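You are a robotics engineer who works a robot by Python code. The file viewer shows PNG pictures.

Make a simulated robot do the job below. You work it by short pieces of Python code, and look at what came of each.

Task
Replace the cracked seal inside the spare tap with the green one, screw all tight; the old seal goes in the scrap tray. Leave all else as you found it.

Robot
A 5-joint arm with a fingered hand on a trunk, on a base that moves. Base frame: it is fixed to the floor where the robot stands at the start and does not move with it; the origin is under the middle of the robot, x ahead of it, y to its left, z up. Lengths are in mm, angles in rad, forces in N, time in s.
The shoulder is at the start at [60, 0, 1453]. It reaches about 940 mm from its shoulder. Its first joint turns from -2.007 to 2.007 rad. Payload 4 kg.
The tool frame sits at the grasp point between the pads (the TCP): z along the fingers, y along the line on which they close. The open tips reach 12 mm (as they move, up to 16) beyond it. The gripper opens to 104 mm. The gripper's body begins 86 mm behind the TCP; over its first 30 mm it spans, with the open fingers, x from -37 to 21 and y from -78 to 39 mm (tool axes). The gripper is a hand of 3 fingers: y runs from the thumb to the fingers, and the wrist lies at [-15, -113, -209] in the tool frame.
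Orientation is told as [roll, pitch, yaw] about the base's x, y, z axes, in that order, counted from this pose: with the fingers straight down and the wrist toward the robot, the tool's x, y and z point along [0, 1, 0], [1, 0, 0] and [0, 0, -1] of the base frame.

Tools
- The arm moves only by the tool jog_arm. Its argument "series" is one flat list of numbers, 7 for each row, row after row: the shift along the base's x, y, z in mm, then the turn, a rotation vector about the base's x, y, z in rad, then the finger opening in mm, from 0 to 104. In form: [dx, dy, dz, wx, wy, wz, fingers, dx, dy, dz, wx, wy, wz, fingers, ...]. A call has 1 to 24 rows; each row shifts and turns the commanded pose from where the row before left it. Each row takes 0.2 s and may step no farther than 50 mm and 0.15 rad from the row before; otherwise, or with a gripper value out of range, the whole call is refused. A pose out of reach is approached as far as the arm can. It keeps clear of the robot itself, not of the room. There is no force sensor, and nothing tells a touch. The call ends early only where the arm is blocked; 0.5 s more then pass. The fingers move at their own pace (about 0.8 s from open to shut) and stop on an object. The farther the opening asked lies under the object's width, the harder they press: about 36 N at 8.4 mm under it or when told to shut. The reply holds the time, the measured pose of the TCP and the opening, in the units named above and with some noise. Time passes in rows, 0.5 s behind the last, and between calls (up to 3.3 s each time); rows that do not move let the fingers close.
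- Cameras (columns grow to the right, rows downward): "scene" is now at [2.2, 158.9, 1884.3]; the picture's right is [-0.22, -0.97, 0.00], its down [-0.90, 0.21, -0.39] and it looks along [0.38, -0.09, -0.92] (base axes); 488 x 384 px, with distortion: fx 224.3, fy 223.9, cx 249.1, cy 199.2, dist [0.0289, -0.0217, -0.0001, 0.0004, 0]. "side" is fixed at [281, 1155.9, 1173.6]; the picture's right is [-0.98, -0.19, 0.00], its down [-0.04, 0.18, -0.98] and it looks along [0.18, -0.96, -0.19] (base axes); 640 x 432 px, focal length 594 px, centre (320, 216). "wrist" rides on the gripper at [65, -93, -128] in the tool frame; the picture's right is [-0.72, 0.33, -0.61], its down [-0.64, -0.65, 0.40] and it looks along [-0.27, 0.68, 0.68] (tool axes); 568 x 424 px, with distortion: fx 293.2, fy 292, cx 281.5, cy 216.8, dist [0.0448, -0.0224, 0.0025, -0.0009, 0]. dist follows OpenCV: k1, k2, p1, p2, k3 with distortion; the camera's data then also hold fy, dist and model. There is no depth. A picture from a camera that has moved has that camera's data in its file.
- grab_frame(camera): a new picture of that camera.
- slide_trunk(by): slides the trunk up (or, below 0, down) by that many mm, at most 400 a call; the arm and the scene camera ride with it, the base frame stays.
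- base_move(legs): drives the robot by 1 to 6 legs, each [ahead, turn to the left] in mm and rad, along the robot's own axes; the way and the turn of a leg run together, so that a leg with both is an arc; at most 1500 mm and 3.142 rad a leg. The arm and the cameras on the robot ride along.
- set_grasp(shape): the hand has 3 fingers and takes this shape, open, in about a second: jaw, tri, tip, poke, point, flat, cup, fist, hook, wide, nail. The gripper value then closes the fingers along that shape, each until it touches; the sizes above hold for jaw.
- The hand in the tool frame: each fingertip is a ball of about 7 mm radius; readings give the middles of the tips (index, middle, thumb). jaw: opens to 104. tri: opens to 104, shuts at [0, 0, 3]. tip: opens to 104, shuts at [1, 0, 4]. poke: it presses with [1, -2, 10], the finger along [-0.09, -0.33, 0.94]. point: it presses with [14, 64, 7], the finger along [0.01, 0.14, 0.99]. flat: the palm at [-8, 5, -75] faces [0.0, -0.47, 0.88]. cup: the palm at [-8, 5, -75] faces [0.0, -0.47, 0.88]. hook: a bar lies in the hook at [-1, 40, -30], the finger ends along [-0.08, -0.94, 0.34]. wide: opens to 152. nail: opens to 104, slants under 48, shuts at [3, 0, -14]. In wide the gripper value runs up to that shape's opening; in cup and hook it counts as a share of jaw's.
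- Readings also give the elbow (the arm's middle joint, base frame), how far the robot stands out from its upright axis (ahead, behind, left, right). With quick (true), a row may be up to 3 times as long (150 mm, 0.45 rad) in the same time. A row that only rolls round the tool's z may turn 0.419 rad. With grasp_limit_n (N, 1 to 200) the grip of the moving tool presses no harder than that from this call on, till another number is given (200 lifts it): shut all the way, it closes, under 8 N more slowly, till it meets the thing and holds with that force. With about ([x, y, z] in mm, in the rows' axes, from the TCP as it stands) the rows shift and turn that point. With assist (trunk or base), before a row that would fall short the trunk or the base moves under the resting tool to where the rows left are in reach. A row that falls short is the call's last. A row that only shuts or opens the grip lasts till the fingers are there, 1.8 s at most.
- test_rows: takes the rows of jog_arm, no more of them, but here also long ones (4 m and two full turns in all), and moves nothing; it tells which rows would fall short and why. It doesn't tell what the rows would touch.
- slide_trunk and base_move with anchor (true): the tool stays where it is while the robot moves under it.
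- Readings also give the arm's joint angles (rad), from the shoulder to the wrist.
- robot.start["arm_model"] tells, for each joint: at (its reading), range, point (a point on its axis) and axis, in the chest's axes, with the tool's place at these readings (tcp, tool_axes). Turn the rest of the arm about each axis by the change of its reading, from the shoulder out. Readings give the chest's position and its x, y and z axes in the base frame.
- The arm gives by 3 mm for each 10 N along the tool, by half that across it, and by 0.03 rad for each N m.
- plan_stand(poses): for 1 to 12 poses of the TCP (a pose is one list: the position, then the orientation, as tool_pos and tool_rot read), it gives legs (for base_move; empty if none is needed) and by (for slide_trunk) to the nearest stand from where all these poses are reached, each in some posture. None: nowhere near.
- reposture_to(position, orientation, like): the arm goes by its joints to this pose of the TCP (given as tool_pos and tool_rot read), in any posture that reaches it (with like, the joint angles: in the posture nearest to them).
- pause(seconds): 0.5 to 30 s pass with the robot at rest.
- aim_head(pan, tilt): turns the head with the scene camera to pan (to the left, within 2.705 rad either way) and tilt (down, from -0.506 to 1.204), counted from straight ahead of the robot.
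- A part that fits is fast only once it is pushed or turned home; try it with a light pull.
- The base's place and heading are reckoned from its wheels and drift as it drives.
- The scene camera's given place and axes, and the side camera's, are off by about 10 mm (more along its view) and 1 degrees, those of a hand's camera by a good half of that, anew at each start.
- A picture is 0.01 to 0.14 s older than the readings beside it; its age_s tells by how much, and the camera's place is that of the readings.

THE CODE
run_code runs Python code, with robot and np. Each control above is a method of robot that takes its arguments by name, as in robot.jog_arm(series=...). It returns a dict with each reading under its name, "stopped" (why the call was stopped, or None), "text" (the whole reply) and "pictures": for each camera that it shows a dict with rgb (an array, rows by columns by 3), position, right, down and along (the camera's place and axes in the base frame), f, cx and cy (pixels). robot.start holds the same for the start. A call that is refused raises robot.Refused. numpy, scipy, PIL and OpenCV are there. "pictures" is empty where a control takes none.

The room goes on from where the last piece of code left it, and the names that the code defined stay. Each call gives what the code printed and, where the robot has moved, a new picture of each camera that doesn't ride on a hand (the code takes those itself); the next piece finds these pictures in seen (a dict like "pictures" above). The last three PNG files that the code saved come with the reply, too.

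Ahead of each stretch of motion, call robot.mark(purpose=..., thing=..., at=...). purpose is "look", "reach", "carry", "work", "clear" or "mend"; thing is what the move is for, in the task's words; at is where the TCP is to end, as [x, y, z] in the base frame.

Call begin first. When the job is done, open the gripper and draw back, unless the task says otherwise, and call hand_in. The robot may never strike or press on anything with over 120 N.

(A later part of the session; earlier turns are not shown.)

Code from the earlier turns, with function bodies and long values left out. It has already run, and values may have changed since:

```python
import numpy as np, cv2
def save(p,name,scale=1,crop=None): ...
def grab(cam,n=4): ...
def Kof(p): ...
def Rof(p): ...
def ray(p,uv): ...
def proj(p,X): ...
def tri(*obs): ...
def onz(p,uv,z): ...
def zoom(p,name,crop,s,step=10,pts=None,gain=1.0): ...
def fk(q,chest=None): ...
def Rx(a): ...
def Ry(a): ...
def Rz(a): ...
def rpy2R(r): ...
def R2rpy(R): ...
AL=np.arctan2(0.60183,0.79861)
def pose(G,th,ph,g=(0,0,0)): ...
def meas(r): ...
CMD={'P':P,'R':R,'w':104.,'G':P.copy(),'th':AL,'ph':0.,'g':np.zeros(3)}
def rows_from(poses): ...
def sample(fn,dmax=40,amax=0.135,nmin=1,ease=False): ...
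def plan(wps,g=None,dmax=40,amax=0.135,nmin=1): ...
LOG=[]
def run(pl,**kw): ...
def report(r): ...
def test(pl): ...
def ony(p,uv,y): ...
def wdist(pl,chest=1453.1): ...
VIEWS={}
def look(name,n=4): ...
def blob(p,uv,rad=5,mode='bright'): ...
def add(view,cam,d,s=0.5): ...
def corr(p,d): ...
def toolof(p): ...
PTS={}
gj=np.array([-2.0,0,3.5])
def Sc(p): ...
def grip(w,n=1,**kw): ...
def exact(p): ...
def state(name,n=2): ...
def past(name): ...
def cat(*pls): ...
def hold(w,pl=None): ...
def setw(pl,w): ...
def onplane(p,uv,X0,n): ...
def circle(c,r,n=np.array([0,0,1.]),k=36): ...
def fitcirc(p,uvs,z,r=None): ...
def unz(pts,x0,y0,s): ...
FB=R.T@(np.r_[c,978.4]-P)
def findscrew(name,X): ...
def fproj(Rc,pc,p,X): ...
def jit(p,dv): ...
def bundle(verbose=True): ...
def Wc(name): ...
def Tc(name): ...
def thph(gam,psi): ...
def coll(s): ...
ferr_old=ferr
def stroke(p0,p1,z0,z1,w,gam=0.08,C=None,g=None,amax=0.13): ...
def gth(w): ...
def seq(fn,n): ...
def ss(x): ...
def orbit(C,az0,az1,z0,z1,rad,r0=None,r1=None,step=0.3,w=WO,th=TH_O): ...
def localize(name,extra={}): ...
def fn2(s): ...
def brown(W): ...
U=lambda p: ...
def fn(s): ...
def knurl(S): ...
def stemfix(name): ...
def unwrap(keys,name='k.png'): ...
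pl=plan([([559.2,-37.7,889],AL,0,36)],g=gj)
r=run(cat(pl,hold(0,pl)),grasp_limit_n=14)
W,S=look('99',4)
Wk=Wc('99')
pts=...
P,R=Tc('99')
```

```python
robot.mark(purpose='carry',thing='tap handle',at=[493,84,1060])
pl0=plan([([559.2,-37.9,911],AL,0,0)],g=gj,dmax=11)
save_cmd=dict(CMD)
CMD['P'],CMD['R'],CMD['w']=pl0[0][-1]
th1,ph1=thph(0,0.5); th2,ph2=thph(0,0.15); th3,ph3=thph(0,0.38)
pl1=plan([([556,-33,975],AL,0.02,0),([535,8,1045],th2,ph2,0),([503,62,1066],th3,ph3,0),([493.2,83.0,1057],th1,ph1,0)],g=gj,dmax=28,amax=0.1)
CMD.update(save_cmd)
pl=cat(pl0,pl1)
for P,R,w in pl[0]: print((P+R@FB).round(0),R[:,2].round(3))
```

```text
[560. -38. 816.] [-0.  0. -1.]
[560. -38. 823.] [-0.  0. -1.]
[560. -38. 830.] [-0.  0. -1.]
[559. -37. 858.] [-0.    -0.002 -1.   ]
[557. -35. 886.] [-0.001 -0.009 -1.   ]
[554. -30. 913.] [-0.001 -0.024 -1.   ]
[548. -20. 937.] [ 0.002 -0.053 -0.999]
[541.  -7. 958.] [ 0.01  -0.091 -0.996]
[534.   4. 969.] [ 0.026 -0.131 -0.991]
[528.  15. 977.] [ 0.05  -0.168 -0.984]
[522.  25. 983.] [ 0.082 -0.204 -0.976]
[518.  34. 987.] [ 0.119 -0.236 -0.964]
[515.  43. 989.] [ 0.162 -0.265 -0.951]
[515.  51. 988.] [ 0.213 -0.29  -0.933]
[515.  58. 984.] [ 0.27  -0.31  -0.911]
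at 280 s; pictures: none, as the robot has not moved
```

```python
robot.mark(purpose='carry',thing='tap handle',at=[493,84,1060])
pl0=plan([([559.2,-37.9,911],AL,0,0)],g=gj,dmax=11.5)
save_cmd=dict(CMD)
CMD['P'],CMD['R'],CMD['w']=pl0[0][-1]
pl1=plan([([556,-33,975],AL,0,0),([535,8,1045],AL,0,0),([504,60,1066],AL,0,0),([493.0,82.3,1057],AL,0,0)],g=gj,dmax=26)
CMD.update(save_cmd)
pl=cat(pl0,pl1)
print(np.array([(P+R@FB).round(0) for P,R,w in pl[0]]))
r=run(pl)
print(r['fingertips'])
W,S=look('100',6)
localize('100')
Wk=Wc('100'); P,R=Tc('100'); print('G',P+R@gj,'FB',P+R@FB)
pts=np.vstack([proj(Wk,circle(P+R@FB,10.2)),proj(Wk,circle([492.1,82.5,967.5],4))])
zoom(W,'w.png',(170,250,290,370),9,pts=pts,gain=1.5)
zoom(S,'s.png',(284,150,344,250),10)
```

```text
[[560. -38. 819.]
 [560. -38. 830.]
 [559. -37. 855.]
 [558. -35. 879.]
 [556. -31. 902.]
 [551. -23. 925.]
 [545. -11. 944.]
 [537.   4. 961.]
 [527.  22. 974.]
 [515.  42. 982.]
 [503.  62. 985.]
 [494.  82. 976.]]
t 283.9 pos [ 490.3   84.4 1062.3] rot [0.002, 0.001, 0.155] w 16.8 dP [-2.4  0.1  1.8] dR [ 0.002  0.001 -0.003]
[[5.5, 14.6, 4.4], [-11.0, 15.3, 4.0], [0.2, -16.4, 2.7]]
100 ['sFR'] res [ 0.1 -0.2] dv [1.1 0.3 0.2] true-cmd [-1.3 -0.5  0.5] [ 0.0006  0.0012 -0.003 ]
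G [ 491.73885166   81.76615137 1057.45650294] FB [492.17484179  81.93310275 976.84710326]
at 284 s; pictures: scene, side, w.png, s.png
```

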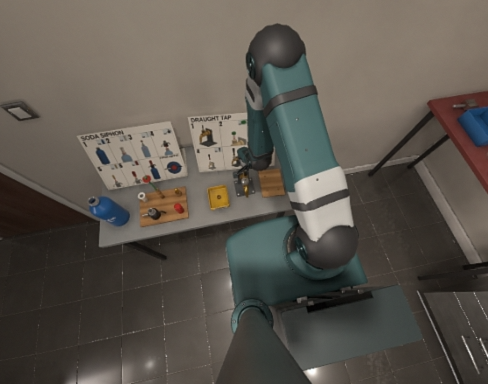

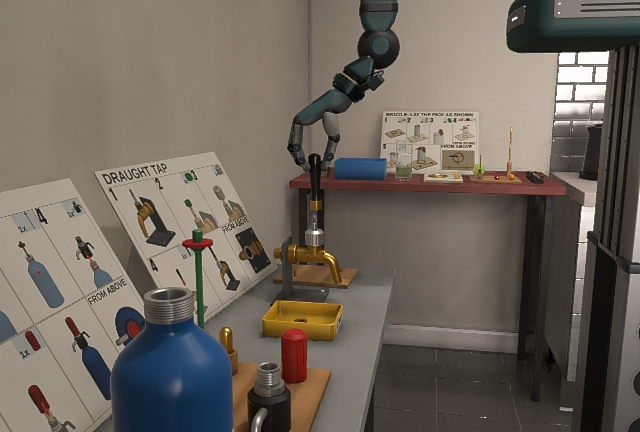

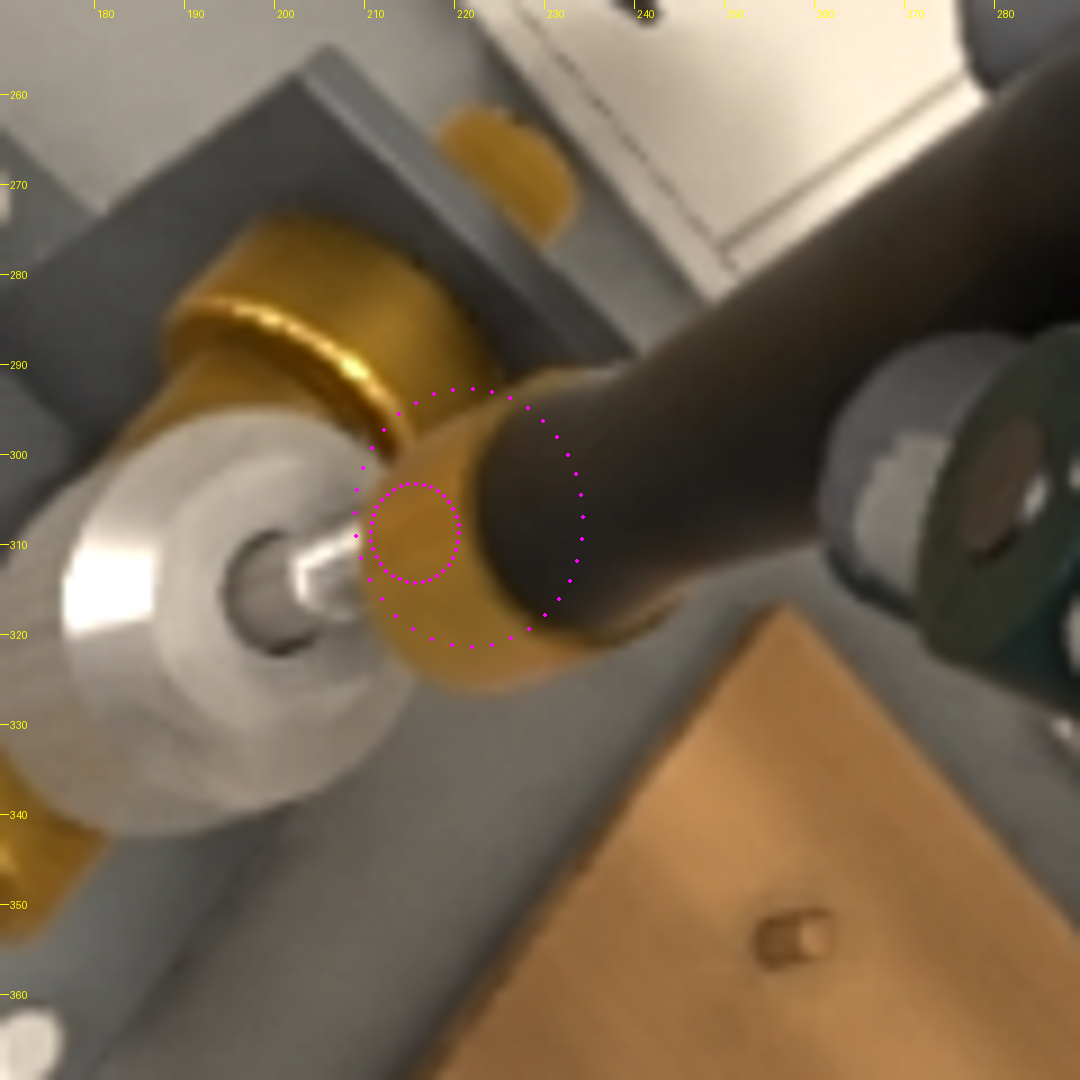

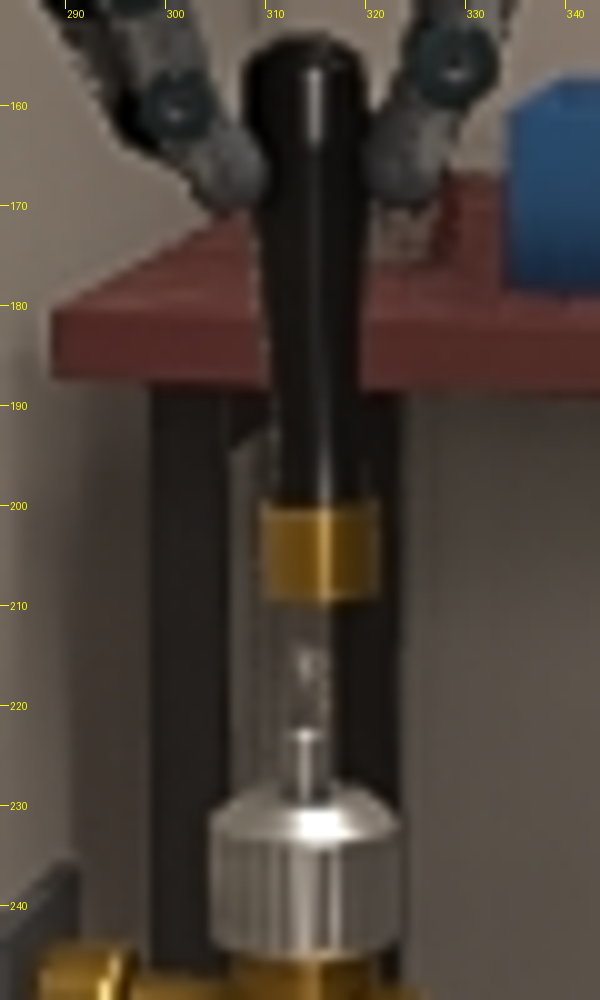

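```python
def ferr_uv(s,v0,v1):
    a=s['rgb'][v0:v1,304:326].astype(float); v=np.clip((a[...,0]-a[...,2]-18)/22,0,1)
    pu=v.mean(0); return pu.round(2), float((pu*np.arange(304,326)).sum()/pu.sum())
print(ferr_uv(S,202,208))
for n in ['0','1','2']:
    print(n,ferr_uv(VIEWS[n]['s'],216,222), ferr_old(VIEWS[n]['s']))
print(ferr_old(S), proj(Sc(S),[492.1,82.5,985]),proj(Sc(S),[492.1,82.5,962]),proj(Sc(S),[492.1,82.5,1060]),proj(Sc(S),[490.1,82.5,985]))
e=unz([(362,530),(365,590),(380,632),(410,672),(445,688),(485,693),(390,462),(372,492)],170,250,9)
for z in (975,977,979): print(z,fitcirc(Wk,e,z,10.2))
# collar's top bore and rim as a check of the axis in this very picture
e2=unz([(224,590),(232,555),(255,534),(232,628),(255,650),(282,656),(305,648)],170,250,9)
print(fitcirc(Wk,e2,940.8))
e3=unz([(62,600),(70,540),(100,480),(160,428),(250,407),(330,420),(70,650),(100,715)],170,250,9)
print(fitcirc(Wk,e3,936.5))
```

```text
(array([0.  , 0.  , 0.  , 0.  , 0.  , 0.34, 1.  , 1.  , 1.  , 1.  , 1.  ,
       1.  , 1.  , 1.  , 1.  , 1.  , 1.  , 0.71, 0.03, 0.  , 0.  , 0.  ]), 315.20188087774295)
0 (array([0.  , 0.  , 0.  , 0.  , 0.75, 1.  , 1.  , 1.  , 1.  , 1.  , 1.  ,
       1.  , 1.  , 1.  , 1.  , 0.68, 0.01, 0.  , 0.  , 0.  , 0.  , 0.  ]), 313.47152317880796) (218.48, 8.79)
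1 (array([0.  , 0.  , 0.  , 0.  , 0.75, 1.  , 1.  , 1.  , 1.  , 1.  , 1.  ,
       1.  , 1.  , 1.  , 1.  , 0.68, 0.  , 0.  , 0.  , 0.  , 0.  , 0.  ]), 313.4671968190855) (218.5, 8.79)
2 (array([0.  , 0.  , 0.  , 0.  , 0.73, 1.  , 1.  , 1.  , 1.  , 1.  , 1.  ,
       1.  , 1.  , 1.  , 1.  , 0.73, 0.04, 0.  , 0.  , 0.  , 0.  , 0.  ]), 313.52503293807644) (218.47, 8.9)
(205.29, 8.71) [[314.00331947 205.2524916 ]] [[314.00229018 217.34261015]] [[314.00673298 165.15715297]] [[315.05513804 205.28813789]]
975 (array([490.63550442,  79.10771797]), np.float64(0.40343578612884556))
977 (array([489.81741029,  79.59764154]), np.float64(0.34656274762994244))
979 (array([488.99930836,  80.08759728]), np.float64(0.2909816539337484))
(array([491.98899074,  82.52805868,   5.60815303]), np.float64(0.14096496595370045))
(array([491.74205407,  84.27185561,  16.78300208]), np.float64(0.4762802921206273))
at 284 s; pictures: none, as the robot has not moved
```

```python
robot.mark(purpose='carry',thing='tap handle',at=[494,86,1040])
r=run(plan([([495.2,84.6,1049.5],AL,0,0)],g=gj,nmin=2))
W,S=look('101',6)
localize('101')
Wk=Wc('101'); P,R=Tc('101'); print('G',P+R@gj)
print(ferr_old(S),ferr_uv(S,206,212)[1])
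zb=953.3+(218.48-ferr_old(S)[0])*1.9; print('zb',zb)
pts=np.vstack([proj(Wk,circle([492.1,82.5,zb],10.2)),proj(Wk,circle([492.0,82.5,940.8],5.6))])
zoom(W,'w.png',(170,250,290,370),9,pts=pts,gain=1.5)
zoom(S,'s.png',(284,150,344,250),10)
```

```text
t 284.7 pos [ 495.3   87.5 1054.2] rot [0.004, 0.001, 0.157] w 16.6 dP [0.4 0.9 1.2] dR [ 0.004  0.002 -0.006]
101 ['sFL', 'sFR', 'sBL'] res [ 0.1  0.  -0.   0.1 -0.1 -0.1] dv [-0.2 -0.1 -0. ] true-cmd [ 1.  -0.   1.6] [ 0.      0.0021 -0.0062]
G [ 496.23730586   84.58669089 1051.07409312]
(208.7, 9.21) 312.8172588832487
zb 971.882
at 285 s; pictures: scene, side, w.png, s.png
```

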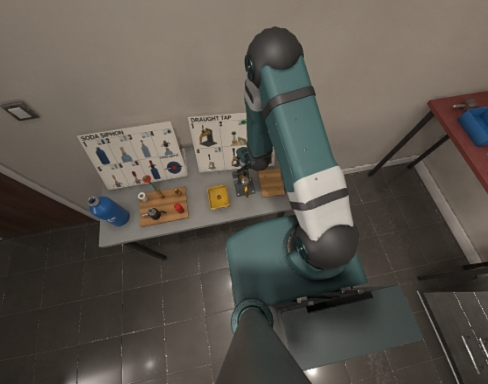

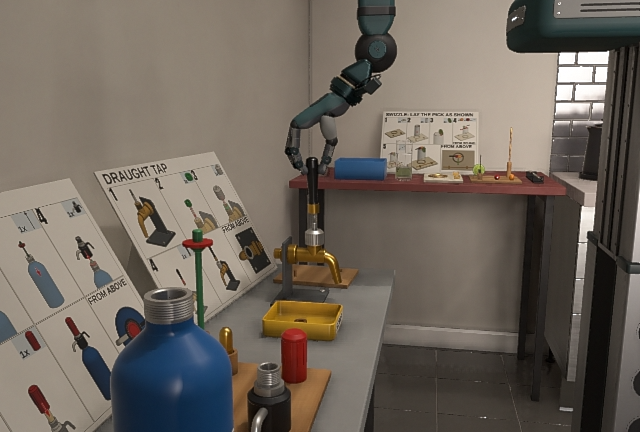

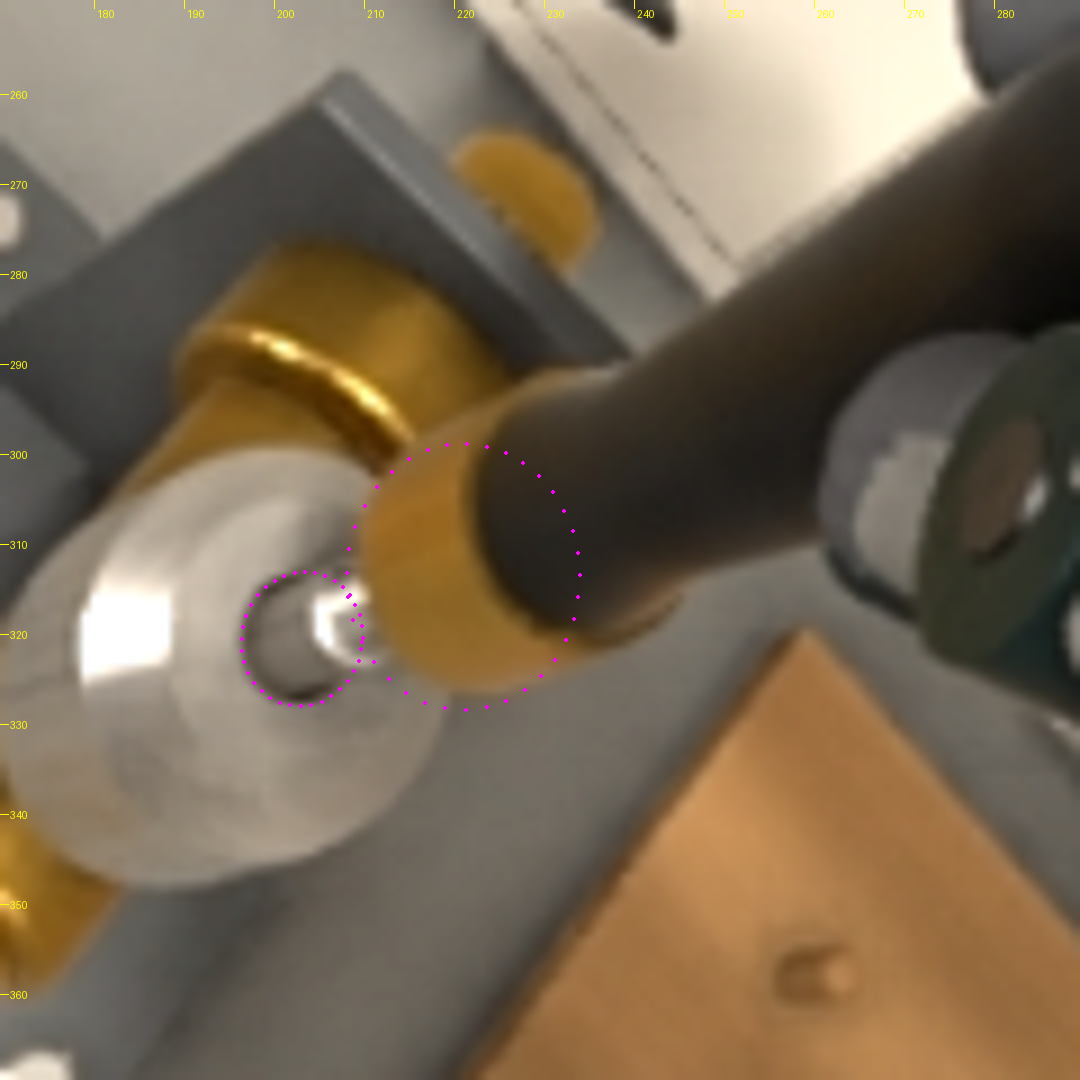

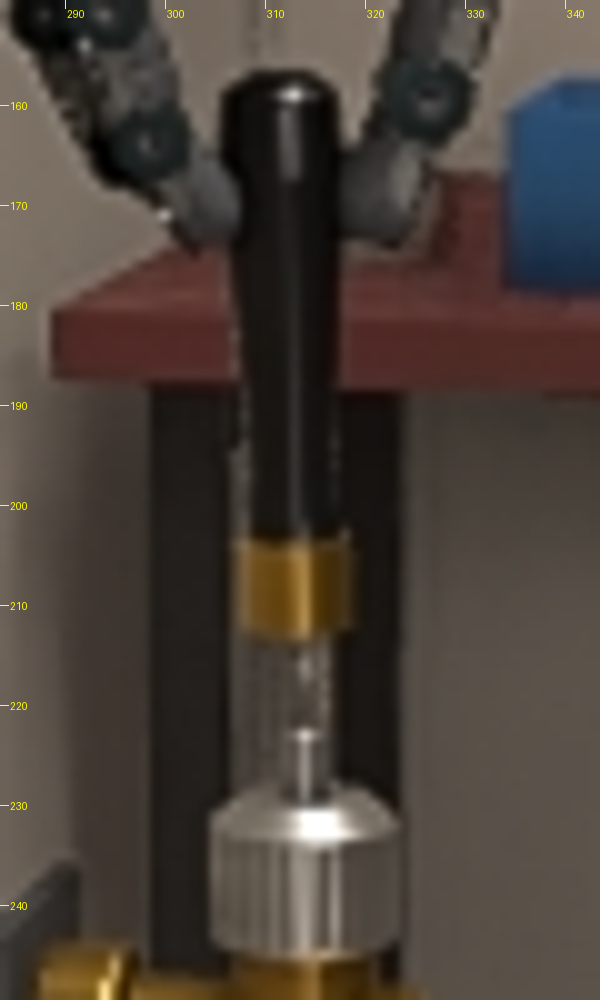

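```python
robot.mark(purpose='carry',thing='tap handle',at=[493,85.5,1038.5])
r=run(plan([([494.6,84.5,1042.5],AL,0,0),([493.6,83.5,1035.0],AL,0,0)],g=gj,nmin=5))
print(r['fingertips'])
W,S=look('102',6)
localize('102')
Wk=Wc('102'); P,R=Tc('102'); print('G',P+R@gj)
print(ferr_old(S),ferr_uv(S,213,219)[1])
zb=953.3+(218.48-ferr_old(S)[0])*1.9; print('zb',zb)
pts=np.vstack([proj(Wk,circle([492.1,82.5,zb],10.2)),proj(Wk,circle([492.0,82.5,940.8],5.6))])
zoom(W,'w.png',(170,250,290,370),9,pts=pts,gain=1.5)
zoom(S,'s.png',(284,150,344,250),10)
```

```text
t 285.9 pos [ 492.3   84.9 1040.3] rot [0.004, 0.001, 0.157] w 15.7 dP [-1.  -0.6  1.8] dR [ 0.004  0.002 -0.004]
[[7.3, 12.9, 4.5], [-11.8, 13.3, 2.7], [1.4, -18.1, 3.5]]
102 ['sFL', 'sFR', 'sBL'] res [-0.   0.2  0.2 -0.1  0.   0.1] dv [ 0.1 -1.1  0.2] true-cmd [ 0.1 -0.5  1.4] [ 0.0028  0.0028 -0.0051]
G [ 493.65144216   83.02170039 1036.37763418]
(215.91, 9.05) 313.5272373540856
zb 958.183
at 286 s; pictures: scene, side, w.png, s.png
```

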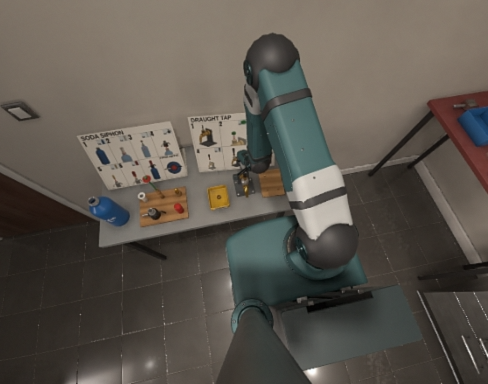

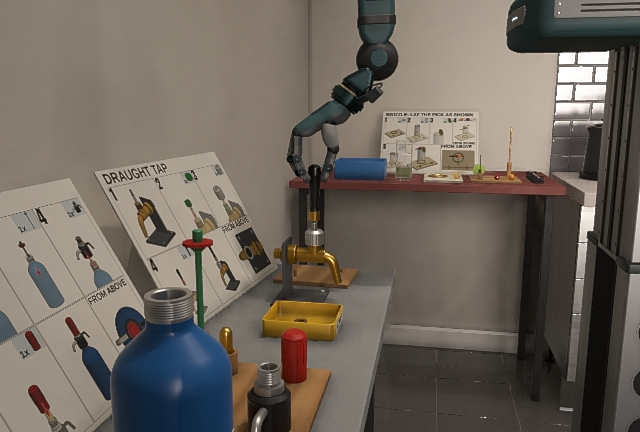

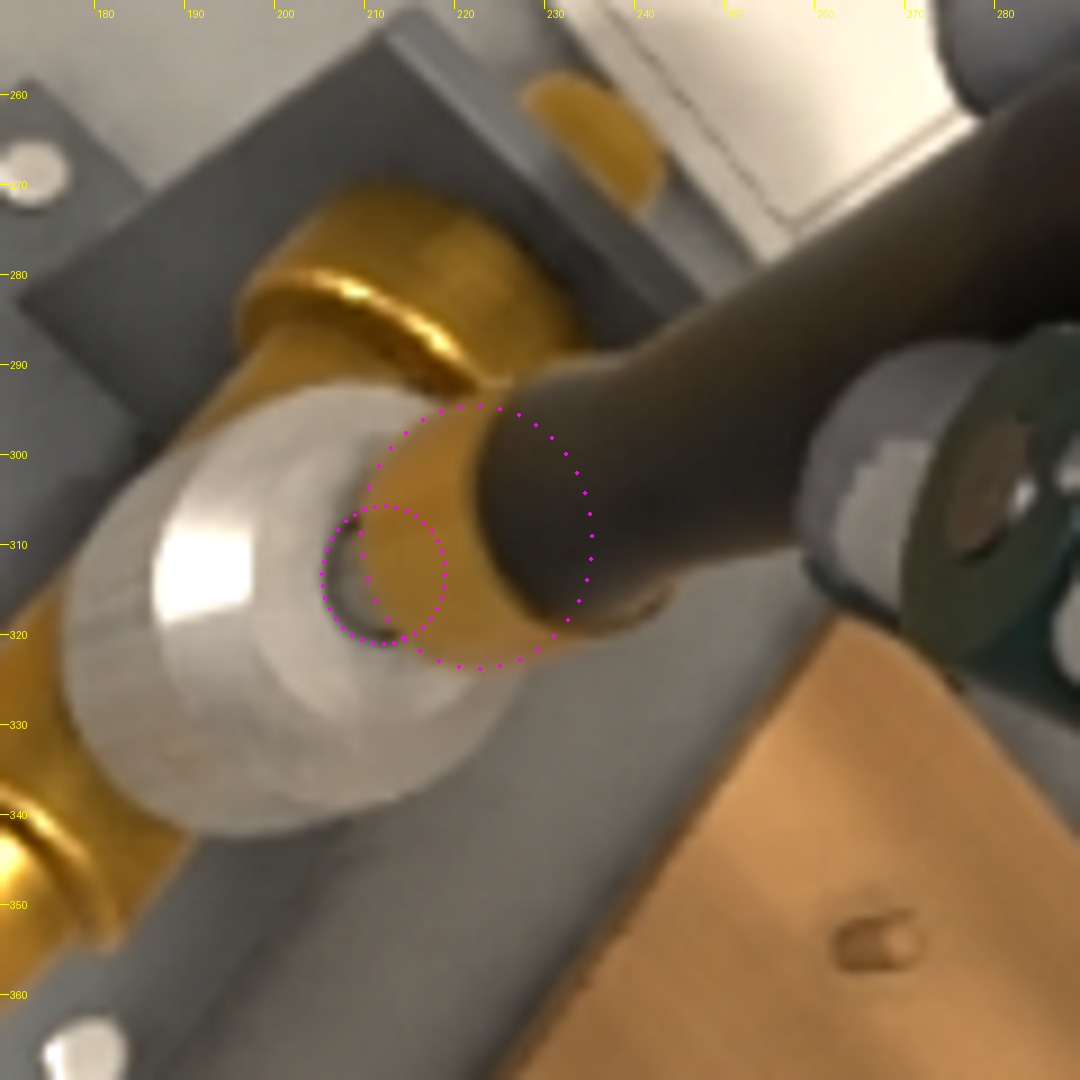

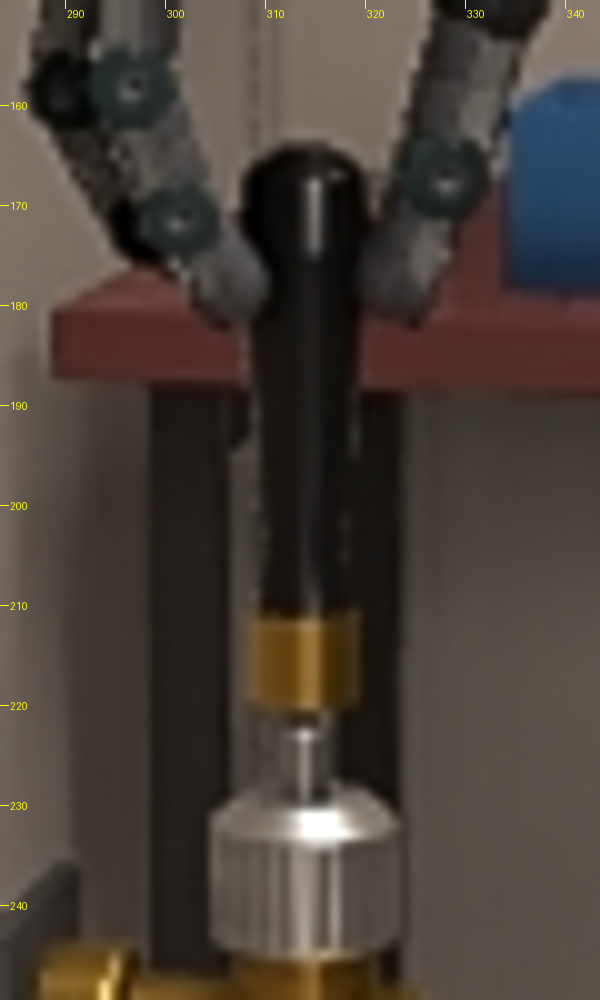

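```python
ferr=ferr_old
go=np.array([-1.2,0,3.5]); HC=[491.9,83.0]
def sweep(p0,p1,z0,z1,w,amax=0.146,g=go,C=None):
    C=HC if C is None else C
    def fn(s):
        P,R=pose([C[0],C[1],z0+(z1-z0)*s],0,p0+(p1-p0)*s,g); return P,R,w
    return sample(fn,40,amax),dict(th=0.,ph=p1,g=g)
robot.mark(purpose='reach',thing='tap handle',at=[492,83,1038])
pl=plan([([HC[0],HC[1],1034.5],0,2.92,46)],g=go,amax=0.146)
r=run(cat(hold(46),setw(pl,46)))
W,S=state('103')
robot.mark(purpose='work',thing='tap handle',at=[492,83,1036])
r=run(cat(hold(0),sweep(2.92,-2.92,1034.5,1032.8,0)),grasp_limit_n=14)
W,S=state('104',4)
zoom(S,'s.png',(264,130,364,250),8)
```

```text
t 291.5 pos [ 489.4   82.5 1037.2] rot [0.0, 0.646, -3.127] w 46.0 dP [-0.4  0.7 -0.1] dR [ 0.    -0.    -0.003]
103 dG [ 0.5  1.6 -0.4] dR [ 0.005 -0.003 -0.003] yaw -179.3 tipx [  5.7 -11.2   0.2] r [23.3 26.8 25.2] az [-167.  154.    2.] z [1015.7 1014.9 1052.4] ferr (215.88, 8.88)
t 301.3 pos [ 489.1   82.8 1038.4] rot [-0.001, 0.639, -2.724] w 24.9 dP [-1.4  1.8  2.8] dR [-0.002  0.007 -0.005]
104 dG [-1.3  1.7  1.8] dR [ 0.001  0.007 -0.005] yaw -156.2 tipx [  6.6 -10.4  -0.1] r [15.8 17.9 17.5] az [-137.  163.   29.] z [1024.4 1025.  1048.9] ferr (216.5, 9.17)
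at 301 s; pictures: scene, side, s.png
```

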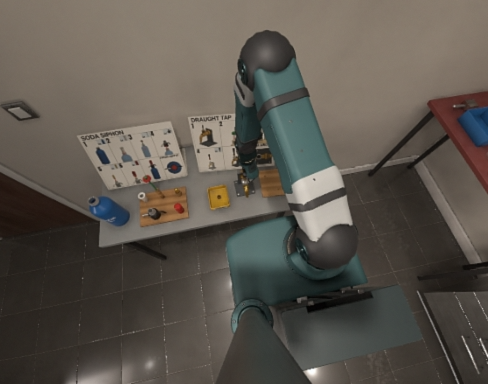

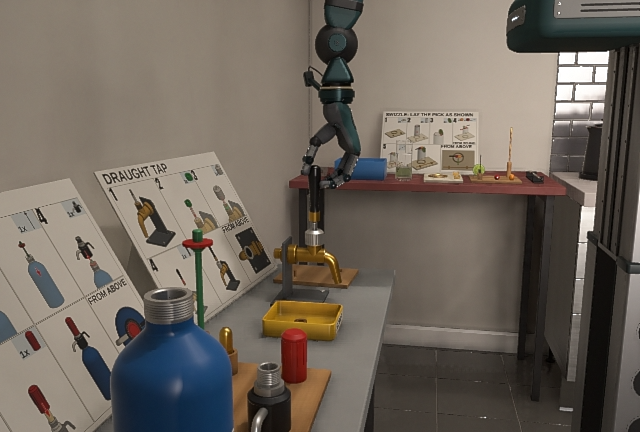

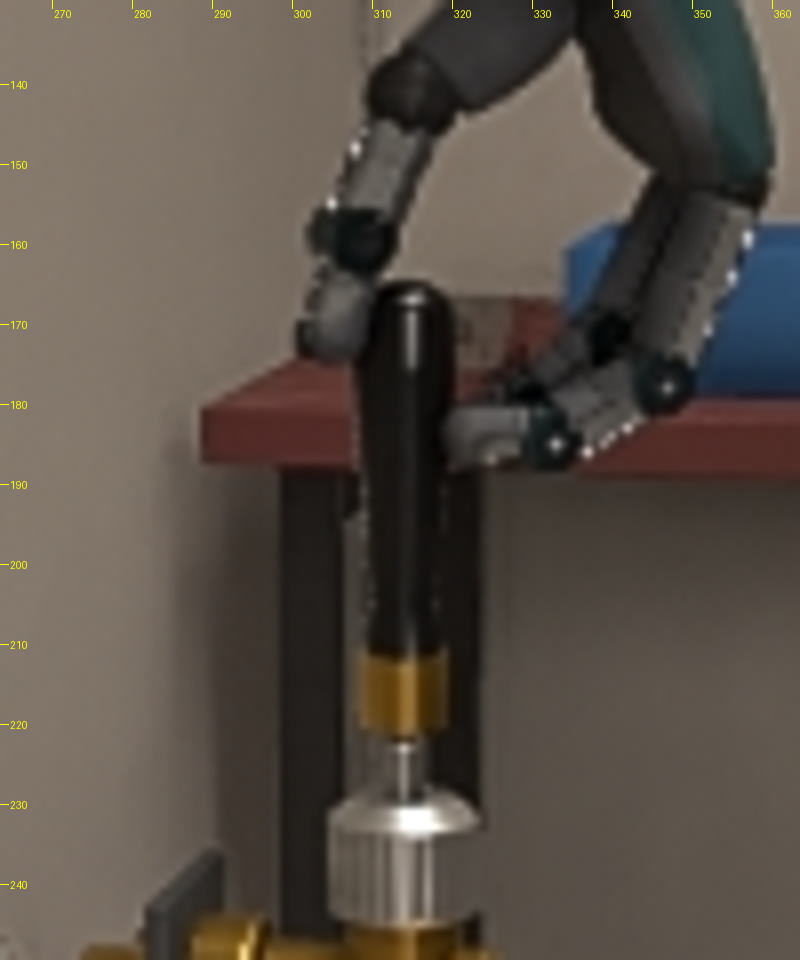

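```python
z=1033.2
for k in range(2):
    robot.mark(purpose='work',thing='tap handle',at=[492,83,z+2])
    r=run(cat(hold(44),sweep(-2.92,2.92,CMD['P'][2]+(CMD['R']@go)[2],z,44)))
    r=run(cat(hold(0),sweep(2.92,-2.92,z,z-1.5,0)),grasp_limit_n=14)
    W,S=state(str(105+k),4)
    z-=1.2
    if r['stopped'] or abs(r['fingertips'][2][0])>4: break
zoom(S,'s.png',(264,130,364,250),8)
```

```text
t 311.4 pos [ 489.3   82.6 1038.9] rot [0.0, 0.645, -3.124] w 44.9 dP [-0.5  0.8  2.9] dR [-0.     0.001 -0.   ]
t 321.6 pos [ 488.8   82.8 1037.5] rot [-0.004, 0.632, -2.724] w 26.2 dP [-1.7  1.8  3. ] dR [-0.003  0.014 -0.003]
105 dG [-0.2  2.1  2.1] dR [-0.     0.01  -0.005] yaw -156.2 tipx [  5.9 -10.9   0.8] r [13.6 16.8 18. ] az [-137.  157.   26.] z [1023.7 1024.4 1048.6] ferr (217.06, 8.88)
t 331.5 pos [ 490.1   81.  1039.2] rot [0.0, 0.649, -3.127] w 45.5 dP [ 0.3 -0.8  4.4] dR [ 0.    -0.003 -0.003]
t 342.1 pos [ 490.5   82.2 1039. ] rot [-0.001, 0.637, -2.726] w 26.0 dP [0.  1.2 5.7] dR [-0.003  0.008 -0.007]
106 dG [0.3 0.7 4.3] dR [-0.001  0.009 -0.007] yaw -156.2 tipx [  5.5 -10.5   0.9] r [15.3 17.  17.2] az [-134.  166.   20.] z [1024.7 1023.5 1047. ] ferr (217.63, 8.8)
at 342 s; pictures: scene, side, s.png
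```

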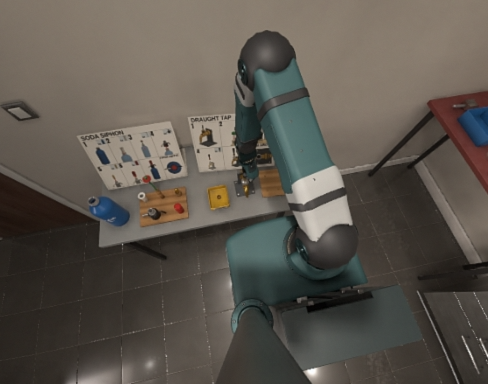

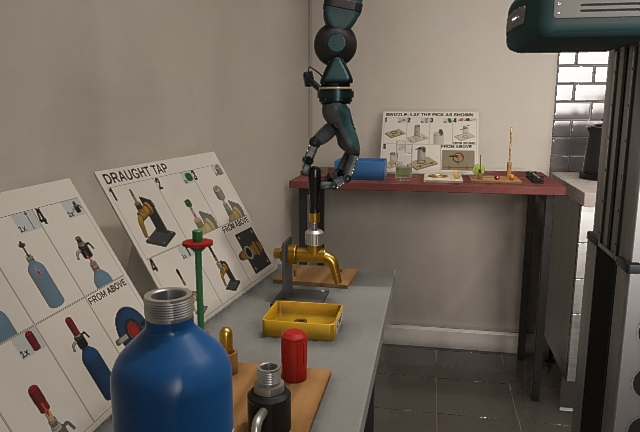

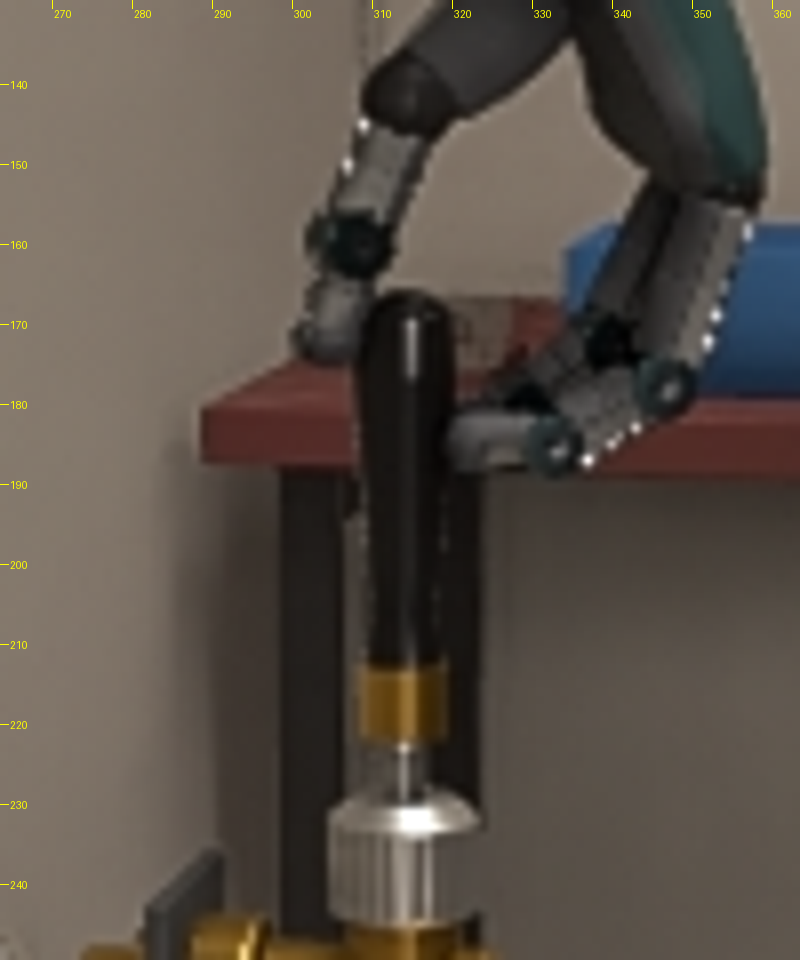

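```python
z=1029.0
robot.mark(purpose='work',thing='tap handle',at=[492,83,z+3])
r=run(cat(hold(44),sweep(-2.92,2.92,CMD['P'][2]+(CMD['R']@go)[2],z,44)))
r=run(cat(hold(0),sweep(2.92,-2.92,z,z-0.8,0)),grasp_limit_n=14)
W,S=state('107',6)
zoom(S,'s.png',(264,130,364,250),8)
print([ (n,ferr_old(VIEWS[n]['s'])[0]) for n in VIEWS if int(n)<30])
```

```text
t 352.2 pos [ 487.6   83.2 1039.2] rot [-0.002, 0.651, -3.129] w 44.4 dP [-2.2  1.4  7.4] dR [ 0.002 -0.005 -0.004]
t 362.2 pos [ 489.2   81.3 1038.1] rot [-0.003, 0.636, -2.725] w 24.2 dP [-1.3  0.3  7.1] dR [-0.002  0.01  -0.005]
107 dG [-1.1 -0.1  7. ] dR [ 0.     0.009 -0.005] yaw -156.2 tipx [  6.2 -10.7   0.6] r [16.1 17.5 16.8] az [-132.  167.   21.] z [1024.7 1024.8 1048.6] ferr (218.11, 9.0)
[('1', 218.5), ('2', 218.47), ('0', 218.48), ('3', 218.5), ('4', 218.46), ('5', 218.48), ('6', 218.49), ('7', 218.52), ('8', 218.52), ('9', 218.37), ('10', 218.06), ('11', 218.04), ('12', 217.92), ('13', 217.74), ('14', 217.52), ('15', 217.55), ('16', 217.39), ('17', 217.17), ('18', 217.0), ('19', 217.01), ('20', 216.8), ('21', 216.37), ('22', 216.36), ('23', 216.1), ('24', 216.09), ('25', 215.99), ('26', 215.09), ('27', 215.89), ('28', 215.63), ('29', 205.11)]
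at 362 s; pictures: scene, side, s.png
```

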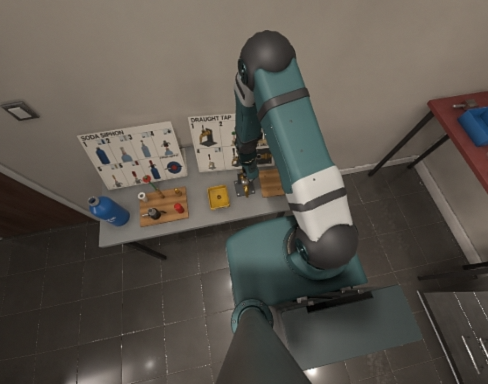

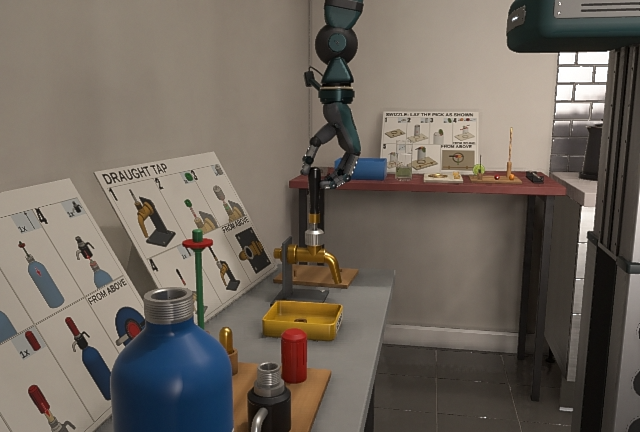

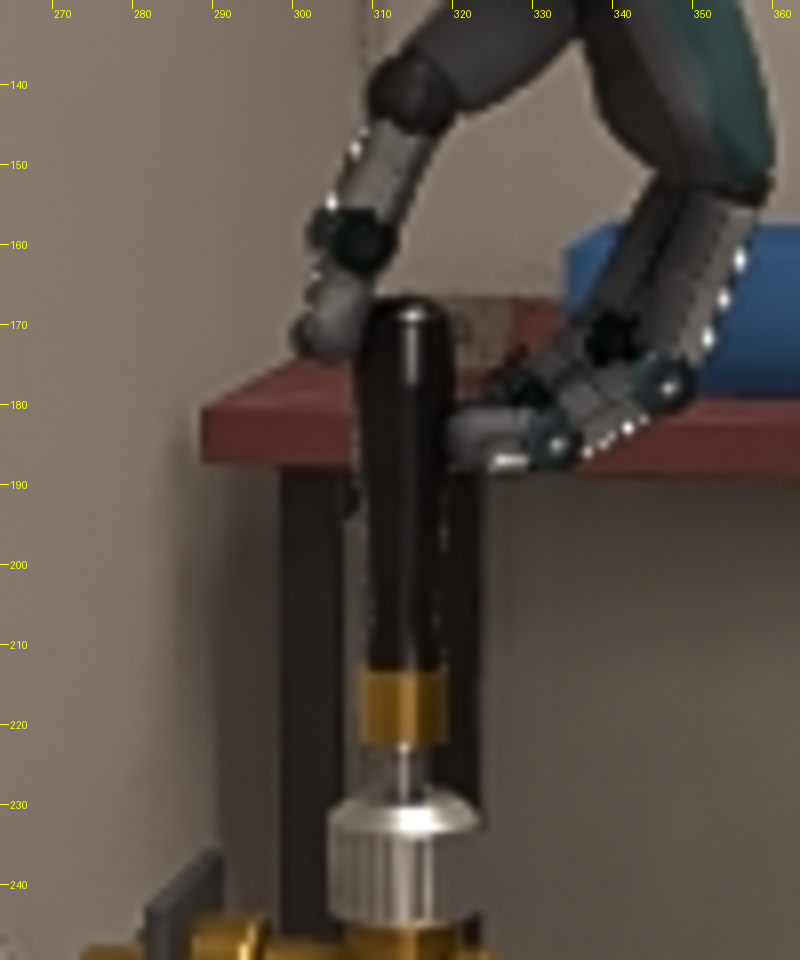

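```python
print(r['text'])
for i,(c,q) in list(enumerate(LOG))[:34]+list(enumerate(LOG))[-22:]:
    P,R=meas(q)
    print(i,(c['P']+c['R']@c['g']).round(1),round(c['ph'],2),c['w'],'dP',(P-c['P']).round(1),q.get('stopped'),{k:np.round(v,2).tolist() for k,v in q.items() if 'joint' in k or k in('chest_pos','chest_position','trunk')})
print(q.keys())
```

```text
31.3] -2.92 0 dP [ 1.3 -1.2  1.8] None {'joint angles': [-0.1, 1.02, 0.0, 1.82, 0.0, 0.3, 0.9], "joints allow a turn about the tool's z of": [0.0, 0.0]}
13 [ 491.7   83.3 1034.5] -0.9 0.0 dP [ 0.6 -1.8 -1.1] None {'joint angles': [-0.22, 1.05, 0.0, 1.73, 0.0, 0.36, -0.71], "joints allow a turn about the tool's z of": [0.0, 0.0]}
14 [ 491.7   83.3 1035.6] 0.7 0.0 dP [-1.  -1.5 -0.6] None {'joint angles': [-0.24, 0.97, 0.0, 1.97, 0.0, 0.21, -2.93], "joints allow a turn about the tool's z of": [0.0, 0.0]}
15 [ 491.7   83.3 1033.8] 2.92 48 dP [ 0.6 -0.4  0.9] None {'joint angles': [-0.16, 1.05, 0.0, 1.71, 0.0, 0.38, -0.06], "joints allow a turn about the tool's z of": [0.0, 0.0]}
16 [ 491.7   83.3 1032. ] 2.92 48 dP [-0.6 -3.1  1.9] None {'joint angles': [-0.2, 0.97, 0.0, 2.0, 0.0, 0.17, 2.92], "joints allow a turn about the tool's z of": [0.0, 0.0]}
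17 [ 491.7   83.3 1035.5] -2.92 0 dP [ 1.2 -1.1 -0.9] None {'joint angles': [-0.1, 1.0, 0.0, 1.88, 0.0, 0.27, 1.3], "joints allow a turn about the tool's z of": [0.0, 0.0]}
18 [ 491.7   83.3 1037. ] -1.3 0.0 dP [-0.5 -1.4 -0.7] None {'joint angles': [-0.19, 1.04, 0.0, 1.73, 0.0, 0.36, -0.41], "joints allow a turn about the tool's z of": [0.0, 0.0]}
19 [ 491.7   83.3 1038. ] 0.4 0.0 dP [-0.6 -1.4 -1.4] None {'joint angles': [-0.24, 0.96, 0.0, 1.98, 0.0, 0.2, -2.92], "joints allow a turn about the tool's z of": [0.0, 0.0]}
20 [ 491.7   83.3 1035.8] 2.92 46 dP [ 0.4 -0.9  2.3] None {'joint angles': [-0.16, 1.04, 0.0, 1.72, 0.0, 0.39, -0.06], "joints allow a turn about the tool's z of": [0.0, 0.0]}
21 [ 491.7   83.3 1033.5] 2.92 46 dP [-0.7 -0.1  1.8] None {'joint angles': [-0.2, 0.96, 0.0, 2.0, 0.0, 0.17, 2.92], "joints allow a turn about the tool's z of": [0.0, 0.0]}
22 [ 491.7   83.3 1037.5] -2.92 0 dP [ 1.  -1.4  0.6] None {'joint angles': [-0.12, 1.02, 0.0, 1.78, 0.0, 0.33, 0.49], "joints allow a turn about the tool's z of": [0.0, 0.0]}
23 [ 491.7   83.3 1039.5] -0.5 0.0 dP [ 0.7 -0.4 -1.2] None {'joint angles': [-0.26, 1.02, 0.0, 1.78, 0.0, 0.34, -1.21], "joints allow a turn about the tool's z of": [0.0, 0.0]}
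24 [ 491.7   83.3 1040.5] -0.5 0.0 dP [ 0.2  0.8 -0.4] None {'joint angles': [-0.24, 0.96, 0.0, 1.98, 0.0, 0.21, -2.93], "joints allow a turn about the tool's z of": [0.0, 0.0]}
25 [ 491.7   83.3 1037.6] 2.92 46 dP [-0.8 -1.7  0. ] None {'joint angles': [-0.16, 1.04, 0.0, 1.73, 0.0, 0.38, -0.06], "joints allow a turn about the tool's z of": [0.0, 0.0]}
26 [ 491.7   83.3 1034.5] 2.92 46 dP [ 0.6 -2.   1.7] None {'joint angles': [-0.2, 0.96, 0.0, 2.0, 0.0, 0.17, 2.92], "joints allow a turn about the tool's z of": [0.0, 0.0]}
27 [ 491.7   83.3 1038.5] -2.92 0 dP [-0.3 -0.9 -0.1] None {'joint angles': [-0.12, 1.02, 0.0, 1.78, 0.0, 0.34, 0.5], "joints allow a turn about the tool's z of": [0.0, 0.0]}
28 [ 491.7   83.3 1043. ] -0.5 0.0 dP [-0.5 -1.5 -2.1] None {'joint angles': [-0.13, 1.01, 0.0, 1.78, 0.0, 0.34, 0.4], "joints allow a turn about the tool's z of": [0.0, 0.0]}
29 [ 491.7   83.3 1041. ] -0.4 0.0 dP [ 0.7 -0.6  0.5] None {'joint angles': [-0.26, 1.01, 0.0, 1.8, 0.0, 0.33, -1.3], "joints allow a turn about the tool's z of": [0.0, 0.0]}
30 [ 491.7   83.3 1042. ] 1.3 0.0 dP [-0.5 -1.6 -0.6] None {'joint angles': [-0.24, 0.95, 0.0, 1.99, 0.0, 0.21, -2.92], "joints allow a turn about the tool's z of": [0.0, 0.0]}
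31 [ 491.6   84.1 1042. ] 2.92 48 dP [-0.6 -1.4  2.6] None {'joint angles': [-0.16, 0.98, 0.0, 2.21, 0.0, -0.69, 0.0], "joints allow a turn about the tool's z of": [0.0, 0.0]}
32 [ 492.1   84.1 1039.5] 0.0 0 dP [-1.  -1.3  1. ] None {'joint angles': [-0.16, 0.99, 0.0, 2.2, 0.0, -0.69, 0.0], "joints allow a turn about the tool's z of": [0.0, 0.0]}
33 [ 492.1   84.1 1060. ] 0.0 0.0 dP [-1.8 -2.   0.4] None {'joint angles': [-0.16, 0.92, 0.0, 2.23, 0.0, -0.66, -0.0], "joints allow a turn about the tool's z of": [0.0, 0.0]}
111 [492.3  82.5 924.5] -0.12 48 dP [-0.8 -0.3  0.9] None {'joint angles': [-0.14, 1.32, 0.0, 1.92, 0.0, -0.66, 0.13], "joints allow a turn about the tool's z of": [0.0, 0.0]}
112 [559.2 -36.3 936. ] -0.12 50.0 dP [ 0.3 -3.9  2.3] None {'joint angles': [0.11, 1.31, 0.0, 1.79, 0.0, -0.6, 0.0], "joints allow a turn about the tool's z of": [0.0, 0.0]}
113 [558.3 -36.  889. ] 0.0 42.0 dP [0.1 0.6 0.8] None {'joint angles': [0.1, 1.45, 0.0, 1.67, 0.0, -0.62, 0.0], "joints allow a turn about the tool's z of": [0.0, 0.0]}
114 [559.2 -37.7 889. ] 0.0 0 dP [-0.7  0.2  1.5] None {'joint angles': [0.1, 1.45, 0.0, 1.67, 0.0, -0.62, 0.0], "joints allow a turn about the tool's z of": [0.0, 0.0]}
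115 [ 493.    82.3 1057. ] 0.0 0.0 dP [-2.4  0.1  1.8] None {'joint angles': [-0.16, 0.93, 0.0, 2.23, 0.0, -0.66, 0.0], "joints allow a turn about the tool's z of": [0.0, 0.0]}
116 [ 495.2   84.6 1049.5] 0.0 0.0 dP [0.4 0.9 1.2] None {'joint angles': [-0.16, 0.95, 0.0, 2.21, 0.0, -0.66, 0.0], "joints allow a turn about the tool's z of": [0.0, 0.0]}
117 [ 493.6   83.5 1035. ] 0.0 0.0 dP [-1.  -0.6  1.8] None {'joint angles': [-0.16, 1.0, 0.0, 2.19, 0.0, -0.69, 0.0], "joints allow a turn about the tool's z of": [0.0, 0.0]}
118 [ 491.9   83.8 1034.5] 0.0 46 dP [-0.4  0.7 -0.1] None {'joint angles': [-0.24, 0.97, 0.0, 1.98, 0.0, 0.19, -2.92], "joints allow a turn about the tool's z of": [0.0, 0.0]}
119 [ 491.9   83.  1033.7] 2.92 0 dP [ 0.3 -1.5  3.1] None {'joint angles': [-0.17, 1.04, 0.0, 1.72, 0.0, 0.36, -0.12], "joints allow a turn about the tool's z of": [0.0, 0.0]}
120 [ 491.9   83.  1032.8] 2.92 0 dP [-1.4  1.8  2.8] None {'joint angles': [-0.2, 0.96, 0.0, 2.0, 0.0, 0.19, 2.93], "joints allow a turn about the tool's z of": [0.0, 0.0]}
121 [ 491.9   83.  1033. ] -2.92 44 dP [0.3 0.5 3.3] None {'joint angles': [-0.16, 1.05, 0.0, 1.72, 0.0, 0.37, 0.01], "joints allow a turn about the tool's z of": [0.0, 0.0]}
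122 [ 491.9   83.  1033.2] -2.92 44 dP [-0.5  0.8  2.9] None {'joint angles': [-0.24, 0.97, 0.0, 1.98, 0.0, 0.19, -2.92], "joints allow a turn about the tool's z of": [0.0, 0.0]}
123 [ 491.9   83.  1032.5] 2.92 0 dP [ 2.  -1.9  4.1] None {'joint angles': [-0.17, 1.04, 0.0, 1.72, 0.0, 0.36, -0.12], "joints allow a turn about the tool's z of": [0.0, 0.0]}
124 [ 491.9   83.  1031.7] 2.92 0 dP [-1.7  1.8  3. ] None {'joint angles': [-0.2, 0.97, 0.0, 1.99, 0.0, 0.2, 2.93], "joints allow a turn about the tool's z of": [0.0, 0.0]}
125 [ 491.9   83.  1031.8] -2.92 44 dP [-1.2  0.1  2.6] None {'joint angles': [-0.16, 1.05, 0.0, 1.72, 0.0, 0.38, 0.01], "joints allow a turn about the tool's z of": [0.0, 0.0]}
126 [ 491.9   83.  1032. ] -2.92 44 dP [ 0.3 -0.8  4.4] None {'joint angles': [-0.24, 0.96, 0.0, 1.98, 0.0, 0.19, -2.92], "joints allow a turn about the tool's z of": [0.0, 0.0]}
127 [ 491.9   83.  1031.3] 2.92 0 dP [-0.2 -0.6  3.6] None {'joint angles': [-0.17, 1.04, 0.0, 1.73, 0.0, 0.36, -0.12], "joints allow a turn about the tool's z of": [0.0, 0.0]}
128 [ 491.9   83.  1030.5] 2.92 0 dP [0.  1.2 5.7] None {'joint angles': [-0.2, 0.96, 0.0, 1.99, 0.0, 0.19, 2.93], "joints allow a turn about the tool's z of": [0.0, 0.0]}
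129 [ 491.9   83.  1029.8] -2.92 44 dP [-0.9  1.4  7.6] None {'joint angles': [-0.16, 1.04, 0.0, 1.72, 0.0, 0.38, 0.01], "joints allow a turn about the tool's z of": [0.0, 0.0]}
130 [ 491.9   83.  1029. ] -2.92 44 dP [-2.2  1.4  7.4] None {'joint angles': [-0.24, 0.96, 0.0, 1.98, 0.0, 0.19, -2.92], "joints allow a turn about the tool's z of": [0.0, 0.0]}
131 [ 491.9   83.  1028.6] 2.92 0 dP [ 1.7 -1.1  6.2] None {'joint angles': [-0.17, 1.05, 0.0, 1.72, 0.0, 0.36, -0.12], "joints allow a turn about the tool's z of": [0.0, 0.0]}
132 [ 491.9   83.  1028.2] 2.92 0 dP [-1.3  0.3  7.1] None {'joint angles': [-0.2, 0.96, 0.0, 2.0, 0.0, 0.19, 2.92], "joints allow a turn about the tool's z of": [0.0, 0.0]}
dict_keys(['stopped', 'text', 'clock', 'tool_pos', 'tool_rot', 'width', 'shape', 'fingertips', 'joint angles', 'elbow', "joints allow a turn about the tool's z of", 'trunk travel left (down, up)', 'robot x, y, heading', 'stands out', 'chest position', 'chest axes', 'head pan, tilt'])
at 362 s; pictures: none, as the robot has not moved
```

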